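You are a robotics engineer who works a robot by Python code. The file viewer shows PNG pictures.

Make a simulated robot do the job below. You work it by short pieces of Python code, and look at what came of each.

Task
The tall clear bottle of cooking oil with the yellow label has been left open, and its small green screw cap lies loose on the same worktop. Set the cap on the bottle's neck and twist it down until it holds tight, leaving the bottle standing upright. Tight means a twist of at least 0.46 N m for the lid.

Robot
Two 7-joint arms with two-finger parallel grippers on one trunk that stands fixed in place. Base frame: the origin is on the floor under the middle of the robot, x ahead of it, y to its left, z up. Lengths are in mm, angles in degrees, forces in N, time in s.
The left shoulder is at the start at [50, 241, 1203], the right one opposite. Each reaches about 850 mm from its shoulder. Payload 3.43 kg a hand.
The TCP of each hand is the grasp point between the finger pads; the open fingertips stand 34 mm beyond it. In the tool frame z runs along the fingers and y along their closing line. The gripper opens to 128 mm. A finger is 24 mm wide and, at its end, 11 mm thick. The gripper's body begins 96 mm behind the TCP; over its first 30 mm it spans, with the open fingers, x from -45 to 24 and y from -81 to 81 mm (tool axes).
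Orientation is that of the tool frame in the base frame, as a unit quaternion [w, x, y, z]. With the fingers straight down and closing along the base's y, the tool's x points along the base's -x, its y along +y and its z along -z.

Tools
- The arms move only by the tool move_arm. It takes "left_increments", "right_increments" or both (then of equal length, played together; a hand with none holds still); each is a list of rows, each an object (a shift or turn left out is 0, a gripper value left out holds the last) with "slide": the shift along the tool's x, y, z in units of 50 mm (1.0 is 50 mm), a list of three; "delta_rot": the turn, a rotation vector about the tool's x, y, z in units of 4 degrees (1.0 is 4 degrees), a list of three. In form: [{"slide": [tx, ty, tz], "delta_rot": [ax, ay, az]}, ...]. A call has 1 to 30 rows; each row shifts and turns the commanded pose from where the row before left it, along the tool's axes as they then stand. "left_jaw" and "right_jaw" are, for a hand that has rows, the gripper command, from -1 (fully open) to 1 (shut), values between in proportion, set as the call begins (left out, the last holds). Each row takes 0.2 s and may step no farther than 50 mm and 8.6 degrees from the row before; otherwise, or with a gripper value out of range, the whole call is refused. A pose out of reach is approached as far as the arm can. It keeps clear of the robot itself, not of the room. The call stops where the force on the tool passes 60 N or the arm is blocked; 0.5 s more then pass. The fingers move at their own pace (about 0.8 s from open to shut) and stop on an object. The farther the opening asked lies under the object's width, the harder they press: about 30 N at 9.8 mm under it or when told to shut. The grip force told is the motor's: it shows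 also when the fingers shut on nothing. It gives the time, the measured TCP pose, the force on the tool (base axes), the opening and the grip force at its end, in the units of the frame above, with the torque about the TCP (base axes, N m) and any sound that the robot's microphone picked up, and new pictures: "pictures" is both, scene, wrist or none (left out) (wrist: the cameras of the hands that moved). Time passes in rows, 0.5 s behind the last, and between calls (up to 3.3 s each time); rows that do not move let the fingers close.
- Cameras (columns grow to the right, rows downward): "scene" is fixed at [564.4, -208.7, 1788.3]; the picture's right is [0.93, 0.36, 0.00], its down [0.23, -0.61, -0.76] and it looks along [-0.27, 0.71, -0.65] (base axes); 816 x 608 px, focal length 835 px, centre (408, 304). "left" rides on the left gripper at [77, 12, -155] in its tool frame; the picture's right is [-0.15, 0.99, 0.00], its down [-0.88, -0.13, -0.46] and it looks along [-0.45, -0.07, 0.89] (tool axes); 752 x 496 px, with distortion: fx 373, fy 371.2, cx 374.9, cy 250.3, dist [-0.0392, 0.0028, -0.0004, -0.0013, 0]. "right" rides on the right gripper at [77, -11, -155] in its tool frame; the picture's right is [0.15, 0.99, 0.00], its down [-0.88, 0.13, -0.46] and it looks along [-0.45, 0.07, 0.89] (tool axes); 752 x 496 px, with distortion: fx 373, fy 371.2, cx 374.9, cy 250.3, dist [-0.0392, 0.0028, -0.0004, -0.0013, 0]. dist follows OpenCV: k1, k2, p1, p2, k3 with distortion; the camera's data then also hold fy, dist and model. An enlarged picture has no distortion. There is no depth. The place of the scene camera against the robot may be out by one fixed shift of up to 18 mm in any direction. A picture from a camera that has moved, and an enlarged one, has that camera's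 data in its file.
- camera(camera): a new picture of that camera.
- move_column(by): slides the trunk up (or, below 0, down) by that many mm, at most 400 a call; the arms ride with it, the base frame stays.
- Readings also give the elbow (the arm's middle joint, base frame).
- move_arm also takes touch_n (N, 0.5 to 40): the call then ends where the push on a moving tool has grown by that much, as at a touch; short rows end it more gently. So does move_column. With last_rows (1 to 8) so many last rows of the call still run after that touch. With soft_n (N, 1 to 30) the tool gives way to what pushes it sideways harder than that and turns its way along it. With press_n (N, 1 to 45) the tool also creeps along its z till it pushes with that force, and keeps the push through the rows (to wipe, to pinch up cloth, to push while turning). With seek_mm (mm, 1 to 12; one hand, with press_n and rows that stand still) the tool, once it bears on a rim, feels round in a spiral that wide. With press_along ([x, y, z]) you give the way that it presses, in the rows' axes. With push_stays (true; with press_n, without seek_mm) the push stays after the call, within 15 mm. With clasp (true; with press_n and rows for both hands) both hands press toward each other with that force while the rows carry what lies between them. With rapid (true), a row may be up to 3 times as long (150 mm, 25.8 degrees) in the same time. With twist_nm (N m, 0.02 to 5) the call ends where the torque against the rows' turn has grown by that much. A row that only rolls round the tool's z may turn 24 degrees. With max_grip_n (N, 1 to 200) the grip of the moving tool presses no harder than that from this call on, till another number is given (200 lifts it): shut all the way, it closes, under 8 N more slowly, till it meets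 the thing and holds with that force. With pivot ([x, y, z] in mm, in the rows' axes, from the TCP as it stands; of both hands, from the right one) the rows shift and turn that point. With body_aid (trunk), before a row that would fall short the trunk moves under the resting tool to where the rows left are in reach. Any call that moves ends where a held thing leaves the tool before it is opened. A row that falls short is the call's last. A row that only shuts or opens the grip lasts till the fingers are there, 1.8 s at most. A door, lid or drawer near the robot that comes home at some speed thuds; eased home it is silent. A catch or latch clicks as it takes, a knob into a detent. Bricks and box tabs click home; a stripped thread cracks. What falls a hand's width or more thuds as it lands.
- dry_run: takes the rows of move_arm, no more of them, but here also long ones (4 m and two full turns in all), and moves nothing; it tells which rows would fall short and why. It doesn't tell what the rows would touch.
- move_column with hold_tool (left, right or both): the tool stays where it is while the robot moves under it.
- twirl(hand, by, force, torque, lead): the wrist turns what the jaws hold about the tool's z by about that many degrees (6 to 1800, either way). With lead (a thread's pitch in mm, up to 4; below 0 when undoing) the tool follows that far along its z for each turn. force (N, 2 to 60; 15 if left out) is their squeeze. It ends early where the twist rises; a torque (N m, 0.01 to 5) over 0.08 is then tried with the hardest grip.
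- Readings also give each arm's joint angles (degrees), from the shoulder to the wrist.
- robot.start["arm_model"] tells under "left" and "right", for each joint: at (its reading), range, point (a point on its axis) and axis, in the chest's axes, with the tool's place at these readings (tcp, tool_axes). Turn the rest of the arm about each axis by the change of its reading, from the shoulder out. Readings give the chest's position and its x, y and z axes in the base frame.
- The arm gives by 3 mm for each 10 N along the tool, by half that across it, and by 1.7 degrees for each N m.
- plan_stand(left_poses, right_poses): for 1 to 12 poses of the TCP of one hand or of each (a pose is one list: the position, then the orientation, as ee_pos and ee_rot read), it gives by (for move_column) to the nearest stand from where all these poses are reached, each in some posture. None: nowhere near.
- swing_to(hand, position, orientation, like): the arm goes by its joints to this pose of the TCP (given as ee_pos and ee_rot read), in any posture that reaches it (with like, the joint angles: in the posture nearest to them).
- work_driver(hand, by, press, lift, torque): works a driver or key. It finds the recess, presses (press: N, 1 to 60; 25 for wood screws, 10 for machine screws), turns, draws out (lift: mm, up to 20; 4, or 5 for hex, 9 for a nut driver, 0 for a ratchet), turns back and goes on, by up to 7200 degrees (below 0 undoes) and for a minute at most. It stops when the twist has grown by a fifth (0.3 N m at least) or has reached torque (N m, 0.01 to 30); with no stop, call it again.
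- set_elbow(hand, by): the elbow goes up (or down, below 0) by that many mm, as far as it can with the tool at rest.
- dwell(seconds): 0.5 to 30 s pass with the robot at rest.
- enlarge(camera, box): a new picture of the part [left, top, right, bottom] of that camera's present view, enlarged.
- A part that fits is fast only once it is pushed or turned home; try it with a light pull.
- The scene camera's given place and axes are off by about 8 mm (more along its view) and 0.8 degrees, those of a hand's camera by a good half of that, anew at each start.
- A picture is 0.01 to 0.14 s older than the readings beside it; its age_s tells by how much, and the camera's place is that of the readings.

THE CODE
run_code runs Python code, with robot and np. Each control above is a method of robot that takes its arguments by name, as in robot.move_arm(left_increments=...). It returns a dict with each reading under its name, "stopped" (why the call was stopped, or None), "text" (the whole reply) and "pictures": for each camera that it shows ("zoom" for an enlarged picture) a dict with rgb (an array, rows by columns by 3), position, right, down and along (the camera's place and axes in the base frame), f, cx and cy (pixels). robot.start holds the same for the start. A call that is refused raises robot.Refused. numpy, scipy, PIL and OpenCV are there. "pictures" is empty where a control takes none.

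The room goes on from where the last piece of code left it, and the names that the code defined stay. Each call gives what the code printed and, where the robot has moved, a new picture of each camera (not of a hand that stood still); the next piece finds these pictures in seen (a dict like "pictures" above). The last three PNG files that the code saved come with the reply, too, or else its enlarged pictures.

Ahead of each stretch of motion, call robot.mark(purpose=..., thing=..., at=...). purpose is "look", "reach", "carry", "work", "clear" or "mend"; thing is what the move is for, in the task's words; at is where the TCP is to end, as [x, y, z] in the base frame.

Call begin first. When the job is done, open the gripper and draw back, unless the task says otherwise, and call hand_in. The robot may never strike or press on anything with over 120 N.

Request:
begin()

```text
The code runs in /workdir/runs/start0.
time_s: 0.0
left_ee_pos: [325.5, 348.8, 1342.1]
left_ee_rot: [0.001, -0.001, 1.0, 0.0]
left_contact_force: [0.7, 0.3, -0.2]
left_ft_torque: [-0.02, -0.02, 0.0]
left_finger_gap: 128.2
left_grip_force: 0.1
left_joint angles: [-2.6, 137.0, 35.9, 85.0, 140.2, -115.1, 24.0]
left_elbow: [75.4, 445.0, 1437.4]
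right_ee_pos: [304.5, 24.9, 1317.1]
right_ee_rot: [0.0, 0.001, 1.0, 0.001]
right_contact_force: [-0.4, -0.1, 0.8]
right_ft_torque: [0.02, 0.01, 0.0]
right_finger_gap: 127.8
right_grip_force: 0.1
right_joint angles: [131.5, 3.5, -72.1, 75.4, -50.8, 115.2, -92.1]
right_elbow: [280.7, -240.5, 1413.4]
trunk travel left (down, up): [-374.0, 27.0]
chest position: [-0.4, 1.1, 1201.8]
chest axes: [[1.0, 0.0, 0.0], [0.0, 1.0, 0.0], [0.0, 0.0, 1.0]]
at 0 s; pictures: scene, right, left
```

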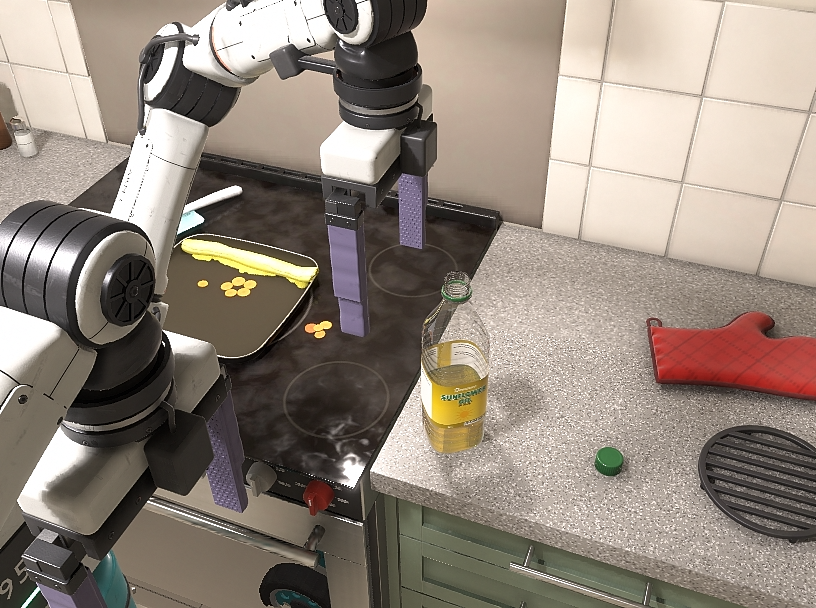

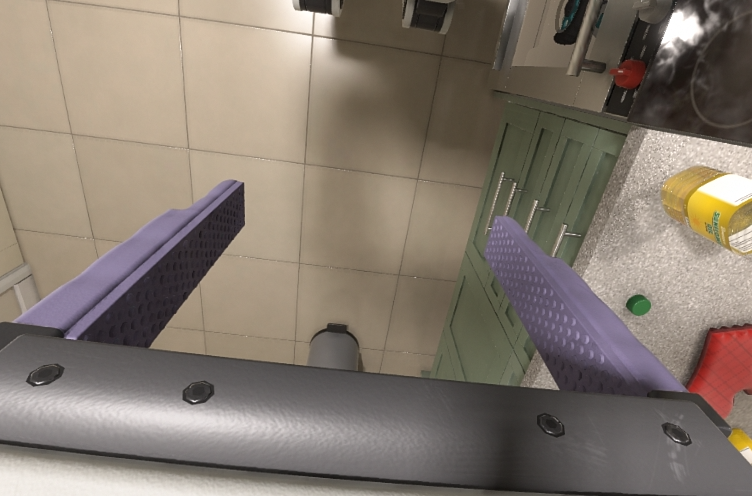

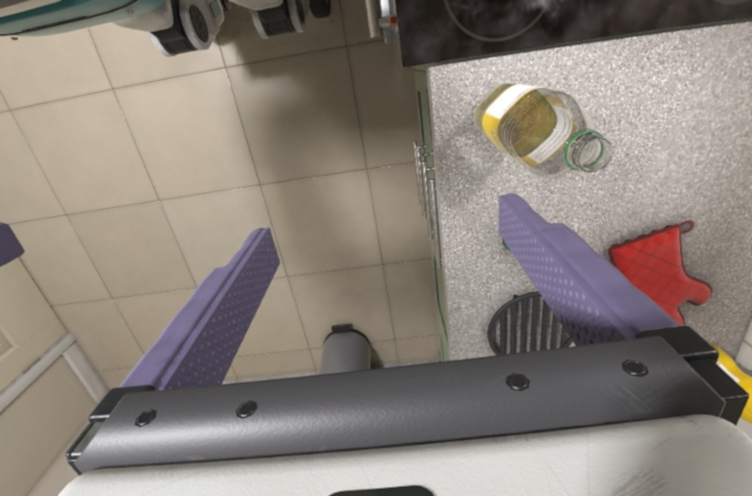

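```python
import json
s=robot.start
for k,v in s.items():
    if k not in('pictures','text'): print(k, v)
for c,p in s['pictures'].items():
    print(c,{k:(v if k!='rgb' else v.shape) for k,v in p.items()})
z1=robot.enlarge(camera='scene',box=[380,255,540,465])
z2=robot.enlarge(camera='scene',box=[570,432,650,492])
z3=robot.enlarge(camera='left',box=[460,70,630,190])
print({k:(v if k!='rgb' else v.shape) for k,v in z1['pictures']['zoom'].items()})
```

```text
stopped None
time_s 0.0
left_ee_pos [325.5, 348.8, 1342.1]
left_ee_rot [0.001, -0.001, 1.0, 0.0]
left_contact_force [0.7, 0.3, -0.2]
left_ft_torque [-0.02, -0.02, 0.0]
left_finger_gap 128.2
left_grip_force 0.1
left_joint angles [-2.6, 137.0, 35.9, 85.0, 140.2, -115.1, 24.0]
left_elbow [75.4, 445.0, 1437.4]
right_ee_pos [304.5, 24.9, 1317.1]
right_ee_rot [0.0, 0.001, 1.0, 0.001]
right_contact_force [-0.4, -0.1, 0.8]
right_ft_torque [0.02, 0.01, 0.0]
right_finger_gap 127.8
right_grip_force 0.1
right_joint angles [131.5, 3.5, -72.1, 75.4, -50.8, 115.2, -92.1]
right_elbow [280.7, -240.5, 1413.4]
trunk travel left (down, up) [-374.0, 27.0]
chest position [-0.4, 1.1, 1201.8]
chest axes [[1.0, 0.0, 0.0], [0.0, 1.0, 0.0], [0.0, 0.0, 1.0]]
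arm_model {'left': {'at': [-2.62, 136.99, 35.86, 84.98, 140.23, -115.06, 23.99], 'range': [[-66.0, 170.0], [-23.0, 147.0], [-147.0, 147.0], [2.0, 144.0], [-164.0, 164.0], [-115.0, 115.0], [-172.0, 172.0]], 'point': [[50.0, 176.8, 0.0], [50.0, 241.2, 0.0], [53.1, 304.6, 67.9], [76.9, 444.0, 233.7], [155.6, 423.2, 288.4], [324.4, 348.3, 375.0], [324.5, 348.3, 320.0]], 'axis': [[0.0, -1.0, 0.0], [0.999, 0.0, -0.0457], [-0.0334, -0.6821, -0.7305], [0.5598, 0.5927, -0.5791], [-0.8277, 0.367, -0.4246], [-0.4053, -0.9142, -0.0001], [-0.0011, 0.0004, 1.0]], 'slides': [False, False, False, False, False, False, False], 'tcp': [324.7, 348.2, 139.0], 'tool_axes': [[-1.0, -0.0013, -0.0011], [-0.0013, 1.0, -0.0004], [0.0011, -0.0004, -1.0]]}, 'right': {'at': [131.48, 3.49, -72.12, 75.35, -50.78, 115.16, -92.09], 'range': [[-66.0, 170.0], [-23.0, 147.0], [-147.0, 147.0], [2.0, 144.0], [-164.0, 164.0], [-115.0, 115.0], [-172.0, 172.0]], 'point': [[50.0, -176.7, 0.0], [50.0, -241.1, 0.0], [119.5, -246.8, 61.5], [278.6, -241.0, 210.3], [297.2, -160.3, 262.7], [304.2, 24.1, 349.8], [304.2, 24.2, 294.8]], 'axis': [[0.0, -1.0, 0.0], [0.6624, 0.0, -0.7492], [0.7478, -0.0609, 0.6611], [-0.6444, -0.3064, 0.7006], [0.0344, 0.9037, 0.4268], [-0.9993, 0.038, 0.0], [0.0001, 0.0018, -1.0]], 'slides': [False, False, False, False, False, False, False], 'tcp': [304.2, 24.5, 113.8], 'tool_axes': [[-1.0, 0.0014, -0.0001], [0.0014, 1.0, 0.0018], [0.0001, 0.0018, -1.0]]}}
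scene {'position': array([ 564.4, -208.7, 1788.3]), 'right': array([0.9328, 0.3604, 0.    ]), 'down': array([ 0.2339, -0.6053, -0.7608]), 'along': array([-0.2742,  0.7097, -0.6489]), 'f': 835.2, 'cx': 408.0, 'cy': 304.0, 'age_s': 0.03, 'rgb': (608, 816, 3)}
right {'position': array([ 224.8,   12.8, 1473.6]), 'right': array([-0.1458,  0.9893,  0.003 ]), 'down': array([0.8805, 0.1284, 0.4564]), 'along': array([ 0.4512,  0.0692, -0.8898]), 'f': 373.0, 'cx': 374.9, 'cy': 250.3, 'fy': 371.2, 'dist': array([-0.0392,  0.0028, -0.0004, -0.0013,  0.    ]), 'model': 'radial', 'age_s': 0.033, 'rgb': (496, 752, 3)}
left {'position': array([ 246. ,  360. , 1496.9]), 'right': array([ 1.458e-01,  9.893e-01, -9.000e-04]), 'down': array([ 0.8802, -0.1294,  0.4566]), 'along': array([ 0.4516, -0.0673, -0.8897]), 'f': 373.0, 'cx': 374.9, 'cy': 250.3, 'fy': 371.2, 'dist': array([-0.0392,  0.0028, -0.0004, -0.0013,  0.    ]), 'model': 'radial', 'age_s': 0.036, 'rgb': (496, 752, 3)}
{'position': array([ 564.4, -208.7, 1788.3]), 'right': array([0.9328, 0.3604, 0.    ]), 'down': array([ 0.2339, -0.6053, -0.7608]), 'along': array([-0.2742,  0.7097, -0.6489]), 'f': 2418.2, 'cx': 257.4, 'cy': 141.9, 'age_s': 0.03, 'rgb': (608, 816, 3)}
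at 0 s; pictures: 002_zoom.png, 003_zoom.png, 004_zoom.png
```

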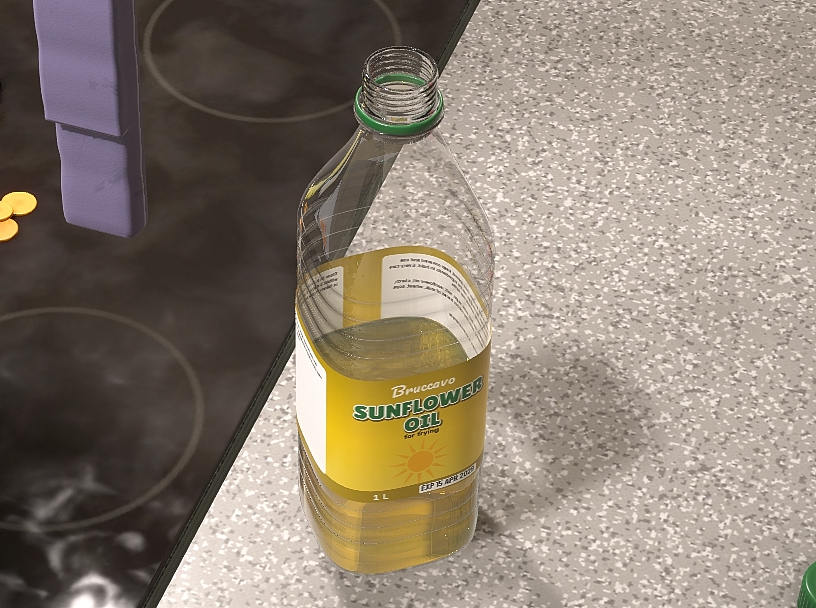

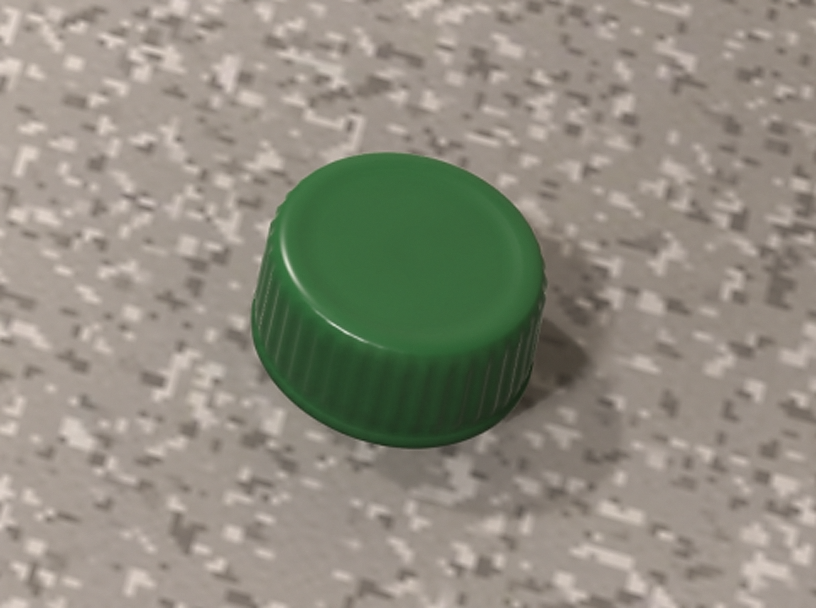

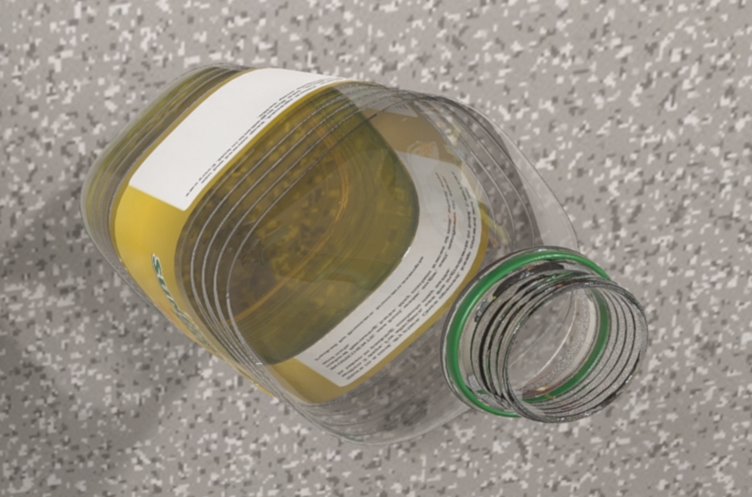

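```python
import cv2
from PIL import Image
from scipy.spatial.transform import Rotation as Rot
def ray(p,u,v):
    if 'dist' in p and p.get('dist') is not None:
        K=np.array([[p['f'],0,p['cx']],[0,p.get('fy',p['f']),p['cy']],[0,0,1]])
        x,y=cv2.undistortPoints(np.array([[[u,v]]],float),K,np.array(p['dist']))[0,0]
    else:
        x=(u-p['cx'])/p['f'];y=(v-p['cy'])/p.get('fy',p['f'])
    d=x*np.array(p['right'])+y*np.array(p['down'])+np.array(p['along'])
    return np.array(p['position'],float),d/np.linalg.norm(d)
def proj(p,X):
    X=np.atleast_2d(X).astype(float)-p['position']
    c=np.stack([X@p['right'],X@p['down'],X@p['along']],1)
    K=np.array([[p['f'],0,p['cx']],[0,p.get('fy',p['f']),p['cy']],[0,0,1]])
    d=np.array(p['dist']) if p.get('dist') is not None else np.zeros(5)
    return cv2.projectPoints(c,np.zeros(3),np.zeros(3),K,d)[0][:,0]
def tri(rays):
    A=np.zeros((3,3));b=np.zeros(3)
    for o,d in rays:
        M=np.eye(3)-np.outer(d,d);A+=M;b+=M@o
    X=np.linalg.solve(A,b)
    return X,[round(float(np.linalg.norm(np.cross(X-o,d))),1) for o,d in rays]
def onz(p,u,v,z):
    o,d=ray(p,u,v);return o+d*(z-o[2])/d[2]
P0=s['pictures'];Z1=z1['pictures']['zoom'];Z2=z2['pictures']['zoom'];Z3=z3['pictures']['zoom']
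print('mouth',tri([ray(Z1,400,70),ray(Z3,577,350)]))
print('ring',tri([ray(Z1,400,102),ray(Z3,532,333)]))
z4=robot.enlarge(camera='right',box=[608,283,670,326]);Z4=z4['pictures']['zoom']
z5=robot.enlarge(camera='right',box=[620,150,752,270]);Z5=z5['pictures']['zoom']
z6=robot.enlarge(camera='scene',box=[427,262,487,312]);Z6=z6['pictures']['zoom']
print('cap',tri([ray(Z2,410,250),ray(P0['right'],640,305)]))
```

```text
mouth (array([ 342.55096273,  538.79948774, 1168.40487225]), [5.0, 5.0])
ring (array([ 342.85968072,  538.54103687, 1150.94076484]), [4.3, 4.3])
cap (array([557.26066267, 570.08660154, 902.11547717]), [5.3, 5.3])
at 0 s; pictures: 005_zoom.png, 006_zoom.png, 007_zoom.png
```

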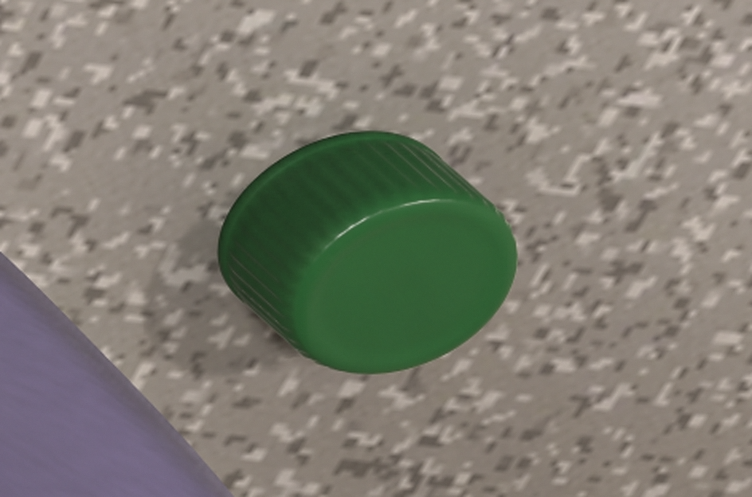

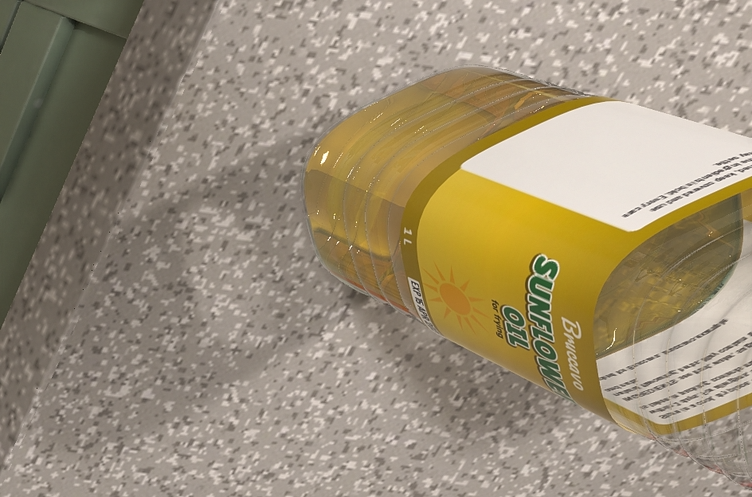

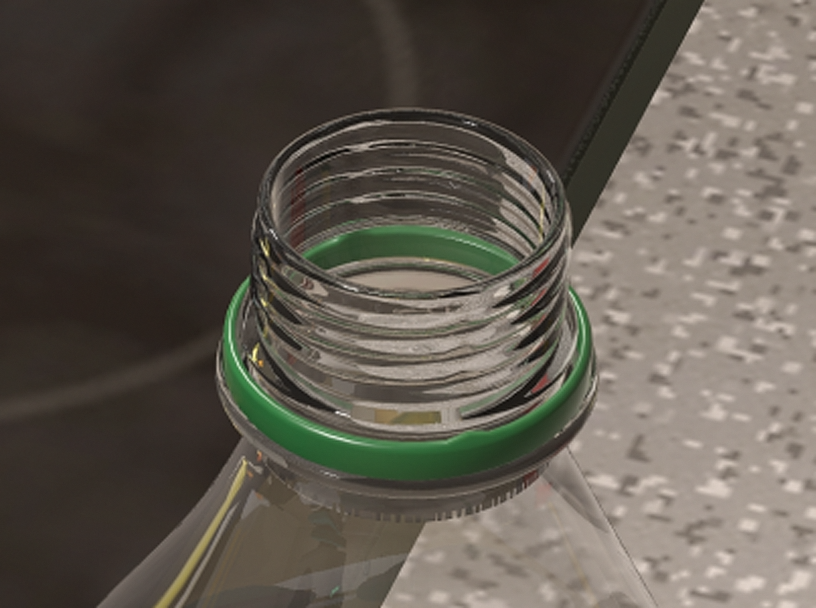

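```python
print('cap top',tri([ray(Z2,411,249),ray(Z4,407,285)]))
def q_of(R):
    x,y,z,w=Rot.from_matrix(R).as_quat();return [float(w),float(x),float(y),float(z)]
def R_of(q): return Rot.from_quat([q[1],q[2],q[3],q[0]]).as_matrix()
def Rdown(yaw): return Rot.from_euler('z',yaw,degrees=True).as_matrix()@np.diag([-1.,1,-1])
def Rside(az,flip=1):
    z=np.array([np.cos(np.radians(az)),np.sin(np.radians(az)),0]);x=np.array([0,0,1.])*flip
    return np.stack([x,np.cross(z,x),z],1)
def ps(**k):
    try:
        r=robot.plan_stand(**k);return r['text']
    except robot.Refused as e: return 'refused '+str(e)
for y in (520,480,440,400,360):
    print(y,ps(right_poses=[[343,y,1020]+q_of(Rside(90))]))
for p in ([557,570,927],[562,575,927],[550,560,927]):
    print(p,ps(left_poses=[p+q_of(Rdown(0))]))
for z in (885,900):
  print(z,'edge',onz(P0['scene'],372,473,z),onz(P0['scene'],800,605,z),onz(P0['left'],428,68,z),onz(P0['left'],447,350,z),onz(P0['right'],630,130,z))
print(ps(left_poses=[[343,539,1200]+q_of(Rdown(a)) for a in (0,90,180,270)]))
```

```text
cap top (array([557.01531691, 564.77343527, 911.55713436]), [7.4, 7.4])
520 by: None
480 by: None
440 by: None
400 by: -200.0
360 by: -100.0
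[557, 570, 927] by: None
[562, 575, 927] by: None
[550, 560, 927] by: None
885 edge [263.90434959 434.51610276 885.        ] [806.99034618 437.84497884 885.        ] [265.7158436 436.4822731 885.       ] [818.78290118 431.91942477 885.        ] [256.91425737 421.0364429  885.        ]
900 edge [268.89431389 423.83499843 900.        ] [802.96194455 427.10859593 900.        ] [265.23253317 434.60740123 900.        ] [804.74181029 430.1564057  900.        ] [256.09585122 410.63286383 900.        ]
by: 0.0
at 0 s; pictures: scene
```

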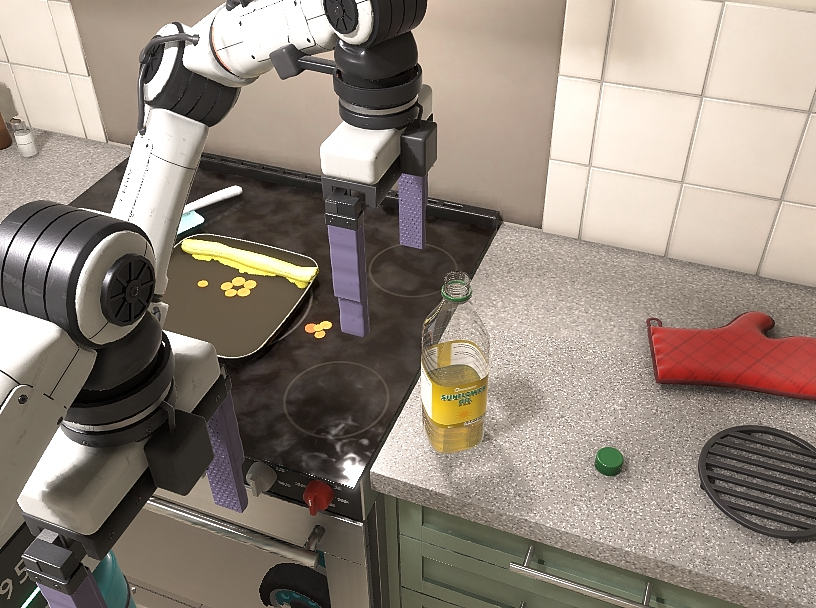

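```python
AM=s['arm_model']
def fk(h,q,chest=None,full=False):
    m=AM[h];T=np.eye(4);pts=[]
    for i in range(7):
        a=np.array(m['axis'][i]);a=a/np.linalg.norm(a);p=np.array(m['point'][i])
        pts.append(T[:3,:3]@p+T[:3,3])
        R=Rot.from_rotvec(a*np.radians(q[i]-m['at'][i])).as_matrix()
        E=np.eye(4);E[:3,:3]=R;E[:3,3]=p-R@p;T=T@E
    c=np.array(s['chest position'] if chest is None else chest)
    P=T[:3,:3]@np.array(m['tcp'])+T[:3,3]+c;R=T[:3,:3]@np.array(m['tool_axes']).T
    return (P,R,np.array(pts)+c) if full else (P,R)
for e in (2,5,10,15,20,30,40):
    q=list(AM['left']['at']);q[3]=e
    P,R,pts=fk('left',q,full=True);print(e,np.linalg.norm(pts[5]-pts[1]).round(1))
def rows_from(poses,p0,R0):
    rows=[];p=np.array(p0,float);R=R0
    for pn,Rn in poses:
        rows.append({'slide':(R.T@(np.array(pn)-p)/50).tolist(),'delta_rot':(Rot.from_matrix(R.T@Rn).as_rotvec(degrees=True)/4).tolist()})
        p=np.array(pn,float);R=Rn
    return rows
def line(p0,R0,p1,R1,n):
    rv=Rot.from_matrix(R0.T@R1).as_rotvec()
    return [(np.array(p0)+(np.array(p1)-np.array(p0))*t,R0@Rot.from_rotvec(rv*t).as_matrix()) for t in np.arange(1,n+1)/n]
pL=np.array(s['left_ee_pos']);RL=R_of(s['left_ee_rot'])
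for tgt in ([557,570,927],[550,560,927],[540,555,927]):
    print(robot.dry_run(left_increments=rows_from(line(pL,RL,tgt,Rdown(0),14),pL,RL))['text'])
for tilt in (3,5,8,10,15,20):
    az=33
    R=Rdown(az)@Rot.from_euler('y',-tilt,degrees=True).as_matrix()
    print(tilt,R[:,2].round(2),ps(left_poses=[list(np.array([557,570,893])-34*R[:,2])+q_of(R)]))
```

```text
2 610.5
5 611.1
10 611.1
15 609.9
20 607.6
30 599.5
40 586.8
left hand would fall short: row 14 (row 14: joint 1 at its end (1 is at the shoulder); short by 34.0 mm and 0.0 degrees; another posture of the arm reaches the last pose; with body_aid the robot looks for a place from which the rows are in reach)
left hand would fall short: row 14 (row 14: joint 1, 5 at its end (1 is at the shoulder); short by 20.0 mm and 0.0 degrees; another posture of the arm reaches the last pose; with body_aid the robot looks for a place from which the rows are in reach)
left hand would fall short: row 14 (row 14: joint 1, 5 at its end (1 is at the shoulder); short by 8.0 mm and 0.0 degrees; another posture of the arm reaches the last pose; with body_aid the robot looks for a place from which the rows are in reach)
3 [ 0.04  0.03 -1.  ] by: None
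5 [ 0.07  0.05 -1.  ] by: None
8 [ 0.12  0.08 -0.99] by: 0.0
10 [ 0.15  0.09 -0.98] by: 0.0
15 [ 0.22  0.14 -0.97] by: 0.0
20 [ 0.29  0.19 -0.94] by: 0.0
at 0 s; pictures: scene
```

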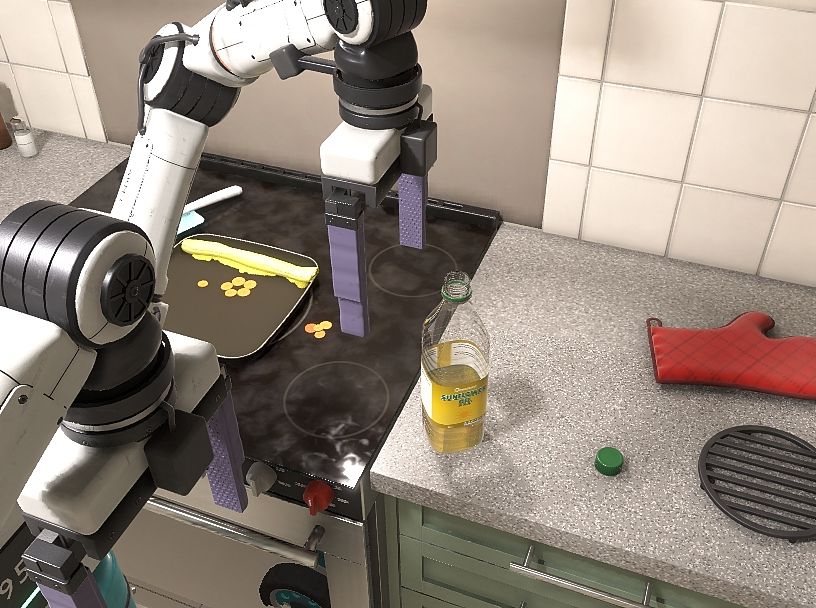

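```python
def zoom(cam,box):
    return robot.enlarge(camera=cam,box=[int(b) for b in box])['pictures']['zoom']
A_tiles=[zoom('left',b) for b in ([430,50,600,162],[580,30,750,142],[430,150,600,262],[580,130,750,242],[420,240,590,352])]
S_tiles=[zoom('scene',b) for b in ([480,230,680,379],[480,360,680,509],[370,400,570,549],[600,440,800,589])]
R_tiles=[zoom('right',b) for b in ([580,120,750,232],[560,220,730,332])]
F1=zoom('left',[215,215,320,285]);F2=zoom('left',[470,180,575,250]);F3=zoom('scene',[290,190,490,345])
```

```text
at 0 s; pictures: 039_zoom.png, 040_zoom.png, 041_zoom.png
```

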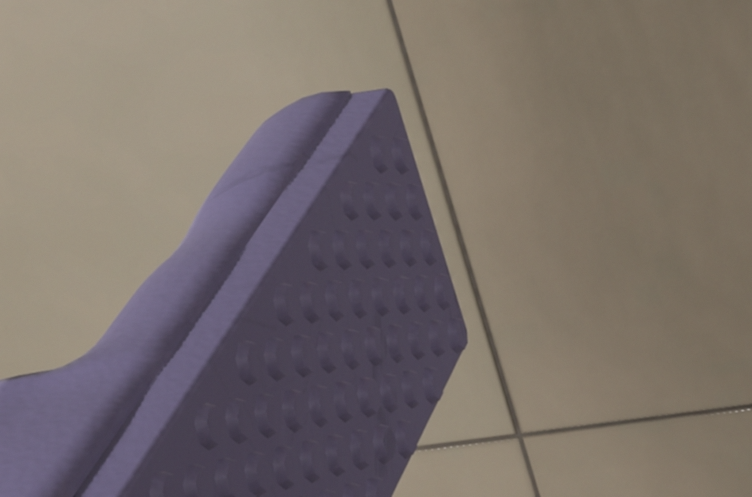

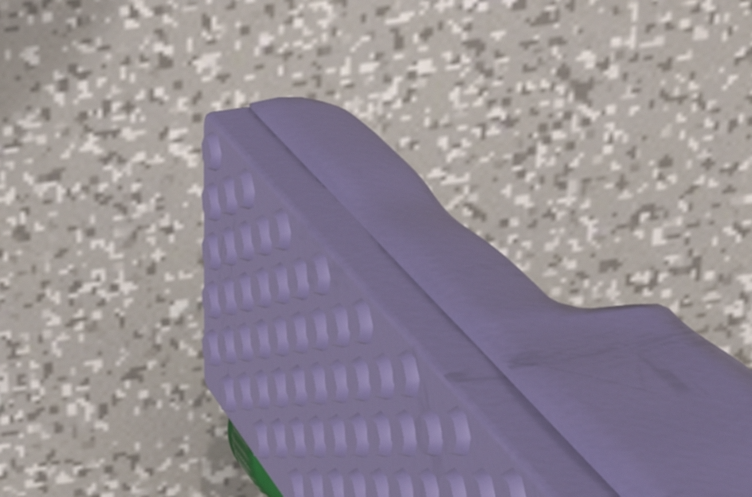

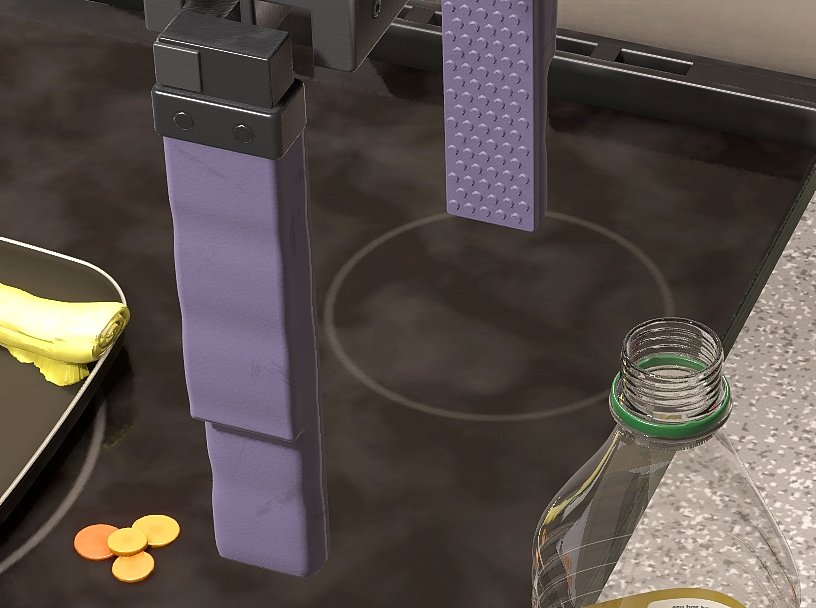

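```python
def tool2base(p,R,X): return np.array(p)+np.atleast_2d(X)@R.T
cm=[[12,-64.1,34],[-12,-64.1,34]];cp=[[12,64.1,34],[-12,64.1,34]]
print(proj(F1,tool2base(pL,RL,cm)),'obs (392,87),(468,343)')
print(proj(F2,tool2base(pL,RL,cp)),'obs (204,111),(205,385)')
print(proj(F3,tool2base(pL,RL,cp)),'obs (446,214),(534,232)')
def Rtilt(az,t): return Rdown(az)@Rot.from_euler('y',-t,degrees=True).as_matrix()
for t in (8,10,12,14,16):
  for az in (25,33):
    R=Rtilt(az,t);g=np.array([558,570,892])-34*R[:,2]
    pre=g+[0,0,100]
    r=robot.dry_run(left_increments=rows_from(line(pL,RL,pre,R,12)+line(pre,R,g,R,4),pL,RL))
    print(t,az,r['text'])
print({k:v for k,v in r.items() if k!='pictures'})
```

```text
[[304.32024031  33.28011866]
 [389.32631254 302.25953048]] obs (392,87),(468,343)
[[166.80992373  49.49966063]
 [168.02276716 340.14795632]] obs (204,111),(205,385)
[[438.40346154 169.7028316 ]
 [528.146386   189.76649785]] obs (446,214),(534,232)
8 25 every row is in reach
8 33 every row is in reach
10 25 every row is in reach
10 33 every row is in reach
12 25 every row is in reach
12 33 every row is in reach
14 25 every row is in reach
14 33 every row is in reach
16 25 every row is in reach
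16 33 every row is in reach
{'stopped': None, 'text': 'every row is in reach', 'every row is in reach': ''}
at 0 s; pictures: scene
```

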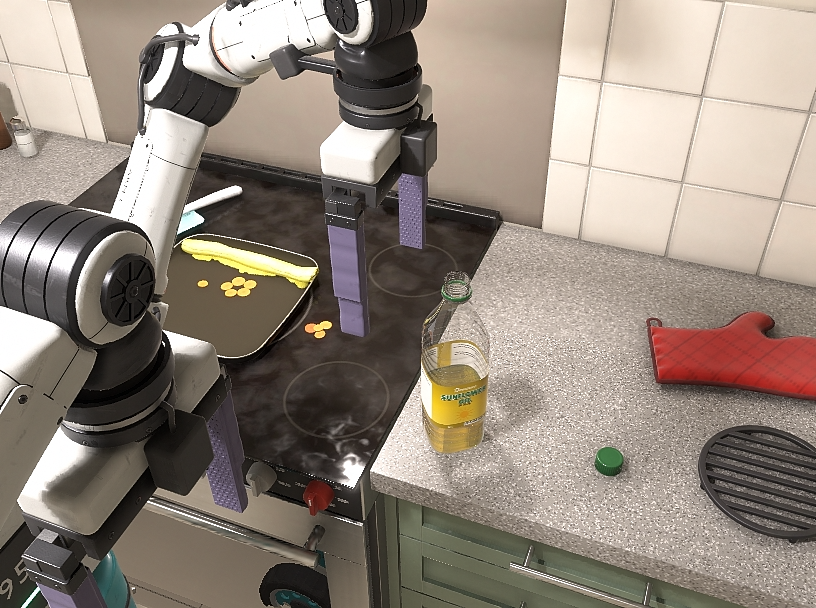

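```python
from scipy.optimize import least_squares
def ik(h,p,R,q0,fix=None,chest=None,w=0.02):
    rg=np.array(AM[h]['range']);q0=np.clip(np.array(q0,float),rg[:,0]+.01,rg[:,1]-.01)
    def f(q):
        P,Rq=fk(h,q,chest);r=[P-p,3*Rot.from_matrix(R.T@Rq).as_rotvec(degrees=True),w*(q-q0)]
        if fix: r.append([(q[fix[0]]-fix[1])*0.3])
        return np.concatenate(r)
    r=least_squares(f,q0,bounds=(rg[:,0],rg[:,1]));return r.x,np.linalg.norm(r.fun[:6])
def segd(a,b,X):
    t=np.clip((X-a)@(b-a)/((b-a)@(b-a)),0,1);return np.linalg.norm(a+t*(b-a)-X)
B=np.array([343,539,1168.])
for t in (8,10,12,15):
    R=Rtilt(31,t);g=np.array([558,570,892])-34*R[:,2]
    for cz in (1201.8,1170):
      for j2 in (147,135,120):
        q,e=ik('left',g,R,[-60,j2,70,50,160,-60,0],fix=(1,j2),chest=[-.4,1.1,cz])
        P,_,pts=fk('left',q,chest=[-.4,1.1,cz],full=True)
        print(t,cz,q.round(0),round(e,1),pts[3].round(0),'forearm-neck',round(segd(pts[3],pts[5],B)))
```

```text
8 1201.8 [-65. 144.  -1.  50. 164. -53.   5.] 0.1 [ 285.  425. 1289.] forearm-neck 98
8 1201.8 [-66. 137.  14.  51. 145. -56.  13.] 0.3 [ 268.  450. 1278.] forearm-neck 82
8 1201.8 [-66. 135.  18.  52. 139. -56.  15.] 1.8 [ 261.  457. 1275.] forearm-neck 77
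8 1170 [-61. 145.  -3.  51. 164. -56.   5.] 0.1 [ 279.  423. 1275.] forearm-neck 93
8 1170 [-63. 135.  19.  51. 137. -61.  16.] 0.0 [ 256.  458. 1255.] forearm-neck 68
8 1170 [-66. 130.  33.  52. 124. -65.  20.] 0.7 [ 245.  474. 1239.] forearm-neck 54
10 1201.8 [-63. 144.  -3.  55. 164. -48.   6.] 0.1 [ 282.  425. 1299.] forearm-neck 99
10 1201.8 [-64. 135.  16.  55. 138. -53.  17.] 0.0 [ 258.  458. 1281.] forearm-neck 77
10 1201.8 [-66. 131.  26.  56. 128. -56.  21.] 0.8 [ 248.  472. 1270.] forearm-neck 67
10 1170 [-58. 145.  -5.  56. 164. -51.   6.] 0.1 [ 275.  422. 1285.] forearm-neck 94
10 1170 [-60. 135.  16.  56. 138. -56.  17.] 0.0 [ 251.  459. 1266.] forearm-neck 70
10 1170 [-66. 126.  39.  56. 116. -64.  24.] 0.3 [ 233.  484. 1235.] forearm-neck 45
12 1201.8 [-61. 145.  -5.  59. 164. -44.   6.] 0.1 [ 278.  424. 1308.] forearm-neck 99
12 1201.8 [-62. 135.  13.  59. 138. -49.  18.] 0.0 [ 254.  459. 1290.] forearm-neck 78
12 1201.8 [-66. 127.  31.  59. 119. -55.  25.] 0.4 [ 235.  483. 1266.] forearm-neck 58
12 1170 [-56. 145.  -7.  60. 164. -47.   6.] 0.0 [ 272.  421. 1294.] forearm-neck 94
12 1170 [-57. 135.  12.  60. 137. -52.  19.] 0.0 [ 246.  459. 1274.] forearm-neck 70
12 1170 [-66. 124.  42.  60. 110. -63.  27.] 0.2 [ 222.  493. 1231.] forearm-neck 39
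15 1201.8 [-58. 145.  -8.  64. 164. -38.   7.] 0.1 [ 275.  421. 1319.] forearm-neck 97
15 1201.8 [-58. 135.   9.  64. 136. -43.  21.] 0.0 [ 248.  460. 1302.] forearm-neck 77
15 1201.8 [-66. 123.  36.  65. 109. -54.  31.] 0.1 [ 220.  496. 1260.] forearm-neck 48
15 1170 [-54. 146.  -9.  65. 164. -41.   7.] 0.0 [ 267.  418. 1306.] forearm-neck 93
15 1170 [-53. 135.   9.  65. 136. -47.  21.] 0.0 [ 239.  460. 1285.] forearm-neck 70
15 1170 [-65. 120.  44.  65. 104. -61.  32.] 0.0 [ 208.  503. 1227.] forearm-neck 32
at 0 s; pictures: none, as the robot has not moved
```

```python
for t,az in ((10,60),(12,60),(12,70),(14,65),(14,80)):
    R=Rtilt(az,t);g=np.array([558,570,892])-34*R[:,2]
    pre=g-110*R[:,2]
    print(t,az,robot.dry_run(left_increments=rows_from(line(pL,RL,pre,R,12)+line(pre,R,g,R,4),pL,RL))['text'])
    for nm,pp in (('pre',pre),('g',g)):
      for j2 in (147,137,125):
        q,e=ik('left',pp,R,[-60,j2,20,50,150,-60,30],fix=(1,j2))
        P,_,pts=fk('left',q,full=True)
        print('   ',nm,q.round(0),round(e,1),pts[3].round(0),'forearm-neck',round(segd(pts[3],pts[5],B)))
```

```text
10 60 every row is in reach
    pre [-49. 147.  -2.  59. 151. -61.  44.] 0.0 [ 257.  412. 1358.] forearm-neck 168
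    pre [-50. 137.  17.  59. 130. -68.  53.] 0.0 [ 240.  448. 1336.] forearm-neck 150
    pre [-61. 126.  48.  59. 105. -79.  59.] 0.0 [ 226.  483. 1286.] forearm-neck 118
    g [-65. 147.  -2.  52. 159. -52.  39.] 0.0 [ 293.  413. 1293.] forearm-neck 113
    g [-66. 139.  15.  52. 138. -56.  48.] 0.2 [ 274.  442. 1280.] forearm-neck 94
    g [-66. 137.  18.  53. 134. -56.  50.] 1.4 [ 269.  448. 1279.] forearm-neck 90
12 60 every row is in reach
    pre [-46. 147.  -2.  64. 148. -58.  48.] 0.0 [ 251.  412. 1367.] forearm-neck 170
    pre [-48. 137.  15.  64. 128. -65.  56.] 0.0 [ 233.  449. 1343.] forearm-neck 153
    pre [-57. 126.  44.  64. 104. -77.  62.] 0.0 [ 220.  485. 1295.] forearm-neck 122
    g [-63. 147.  -2.  56. 156. -48.  43.] 0.0 [ 290.  413. 1301.] forearm-neck 115
    g [-65. 137.  17.  56. 131. -54.  53.] 0.0 [ 267.  448. 1283.] forearm-neck 92
    g [-66. 134.  24.  57. 124. -56.  55.] 0.7 [ 260.  459. 1275.] forearm-neck 84
12 70 every row is in reach
    pre [-49. 147.   1.  60. 145. -62.  59.] 0.0 [ 259.  411. 1358.] forearm-neck 173
    pre [-51. 137.  20.  60. 124. -69.  67.] 0.0 [ 243.  447. 1333.] forearm-neck 153
    pre [-63. 127.  53.  60. 100. -82.  72.] 0.0 [ 231.  482. 1281.] forearm-neck 118
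    g [-65. 147.   0.  53. 153. -52.  54.] 0.0 [ 293.  411. 1294.] forearm-neck 119
    g [-66. 140.  16.  54. 134. -56.  62.] 0.3 [ 277.  439. 1282.] forearm-neck 101
    g [-66. 138.  18.  54. 130. -56.  63.] 1.4 [ 272.  444. 1280.] forearm-neck 97
14 65 every row is in reach
    pre [-46. 147.   0.  66. 142. -57.  57.] 0.0 [ 249.  411. 1370.] forearm-neck 173
    pre [-47. 137.  17.  66. 123. -65.  65.] 0.0 [ 233.  448. 1345.] forearm-neck 155
    pre [-57. 126.  45.  66. 101. -77.  71.] 0.0 [ 220.  485. 1294.] forearm-neck 124
    g [-63. 147.  -1.  58. 150. -47.  52.] 0.0 [ 289.  412. 1304.] forearm-neck 119
    g [-64. 137.  18.  58. 126. -54.  62.] 0.0 [ 267.  448. 1285.] forearm-neck 96
    g [-66. 134.  26.  58. 118. -57.  64.] 0.6 [ 259.  460. 1275.] forearm-neck 86
14 80 every row is in reach
    pre [-51. 147.   6.  59. 138. -64.  73.] 0.0 [ 264.  409. 1352.] forearm-neck 178
    pre [-54. 138.  26.  59. 118. -72.  80.] 0.0 [ 250.  445. 1325.] forearm-neck 155
    pre [-66. 128.  57.  59.  96. -84.  84.] 0.1 [ 242.  475. 1275.] forearm-neck 120
    g [-66. 147.   4.  53. 146. -54.  69.] 0.0 [ 296.  410. 1290.] forearm-neck 124
    g [-66. 143.  11.  54. 137. -55.  73.] 1.2 [ 287.  424. 1286.] forearm-neck 115
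    g [-66. 141.  15.  54. 132. -56.  75.] 2.3 [ 282.  431. 1284.] forearm-neck 110
at 0 s; pictures: scene
```

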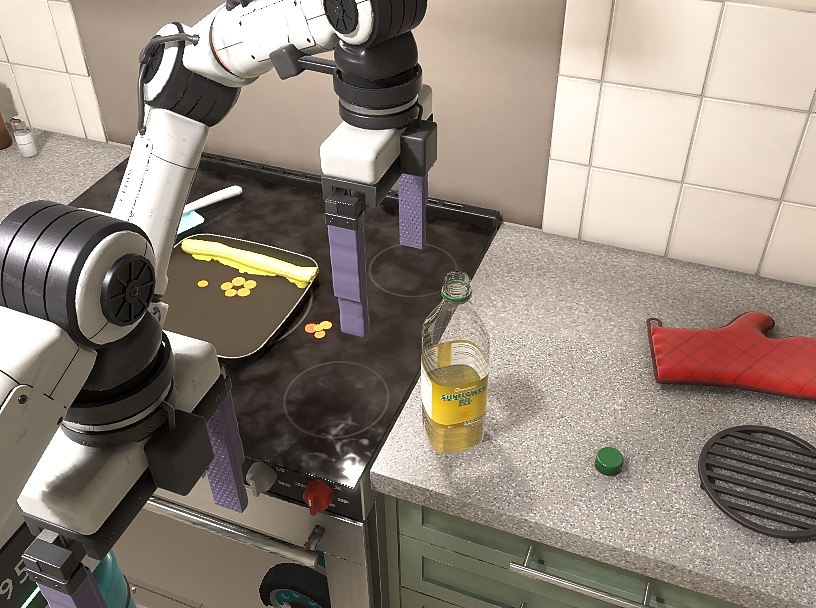

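```python
def bez(ctrl,R0,R1,n,ease=True,rotf=None):
    ctrl=[np.array(c,float) for c in ctrl];rv=Rot.from_matrix(R0.T@R1).as_rotvec();out=[]
    for i in range(1,n+1):
        t=i/n
        if ease: t=0.5*t+0.5*(3*t*t-2*t**3)
        c=ctrl
        while len(c)>1: c=[a+(b-a)*t for a,b in zip(c[:-1],c[1:])]
        out.append((c[0],rotf(t) if rotf else R0@Rot.from_rotvec(rv*t).as_matrix()))
    return out
def jaw(w): return 1-2*w/128
def show(r,h='left'):
    print({k:v for k,v in r.items() if k not in('pictures','text') and not k.startswith('right' if h=='left' else '#')})
Rg=Rtilt(70,11);g=np.array([558,570,892])-34*Rg[:,2];pre=g-95*Rg[:,2]
poses=bez([pL,[530,480,1270],pre],RL,Rg,15)
rows=rows_from(poses,pL,RL)
print(max(np.linalg.norm(r['slide']) for r in rows),max(np.linalg.norm(r['delta_rot'])*4 for r in rows))
d=robot.dry_run(left_increments=rows)['text'];print(d)
if d.startswith('every'):
    robot.mark(purpose='reach',thing='green screw cap',at=g.round(1).tolist())
    r1=robot.move_arm(left_increments=rows,left_jaw=jaw(66));show(r1);print(pre,q_of(Rg))
```

```text
0.7335837655573383 5.879888720357152
every row is in reach
{'stopped': None, 'time_s': 3.5, 'left_ee_pos': [548.4, 545.9, 1016.7], 'left_ee_rot': [0.077, -0.568, 0.817, 0.055], 'left_contact_force': [0.0, 0.0, 0.0], 'left_ft_torque': [0.07, 0.01, 0.01], 'left_finger_gap': 65.5, 'left_grip_force': 0.2, 'left_joint angles': [-54.5, 135.6, 23.7, 58.4, 123.0, -69.2, 65.7], 'left_elbow': [246.8, 454.0, 1317.2], "left joints allow a turn about the tool's z of": [240.0, -110.0], 'trunk travel left (down, up)': [-374.0, 27.0], 'chest position': [-0.4, 1.1, 1201.8], 'chest axes': [[1.0, 0.0, 0.0], [0.0, 1.0, 0.0], [0.0, 0.0, 1.0]]}
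[ 549.58139293  546.87006716 1018.62990666] [0.07851224411335825, -0.5709358042168254, 0.8153808307699654, 0.05497486516993436]
at 4 s; pictures: scene, left
```

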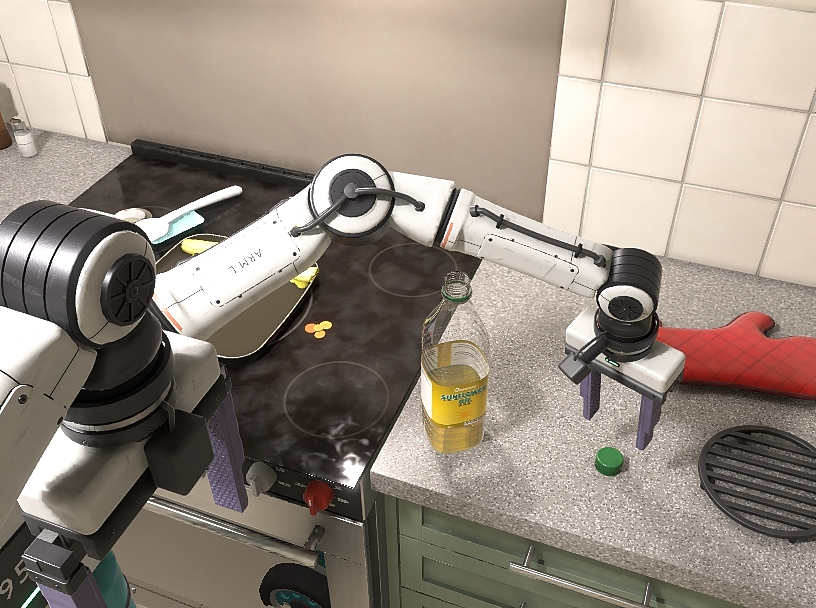

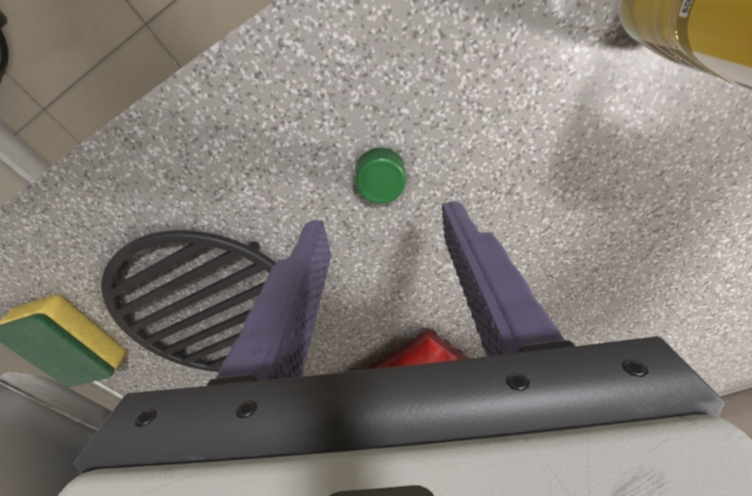

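```python
P1=dict(seen);p1=np.array(r1['left_ee_pos']);R1=R_of(r1['left_ee_rot'])
B_tiles=[zoom('left',b) for b in ([150,40,450,238],[400,0,700,198],[480,130,750,308])]
C1=zoom('left',[326,140,436,212])
G3=zoom('scene',[555,375,695,480])
G1=zoom('left',[275,205,380,275]);G2=zoom('left',[410,190,515,260])
Image.fromarray(np.vstack([G1['rgb'],G2['rgb']])).save('a.png');Image.fromarray(C1['rgb']).save('b.png');Image.fromarray(G3['rgb']).save('c.png')
```

```text
at 4 s; pictures: a.png, b.png, c.png
```

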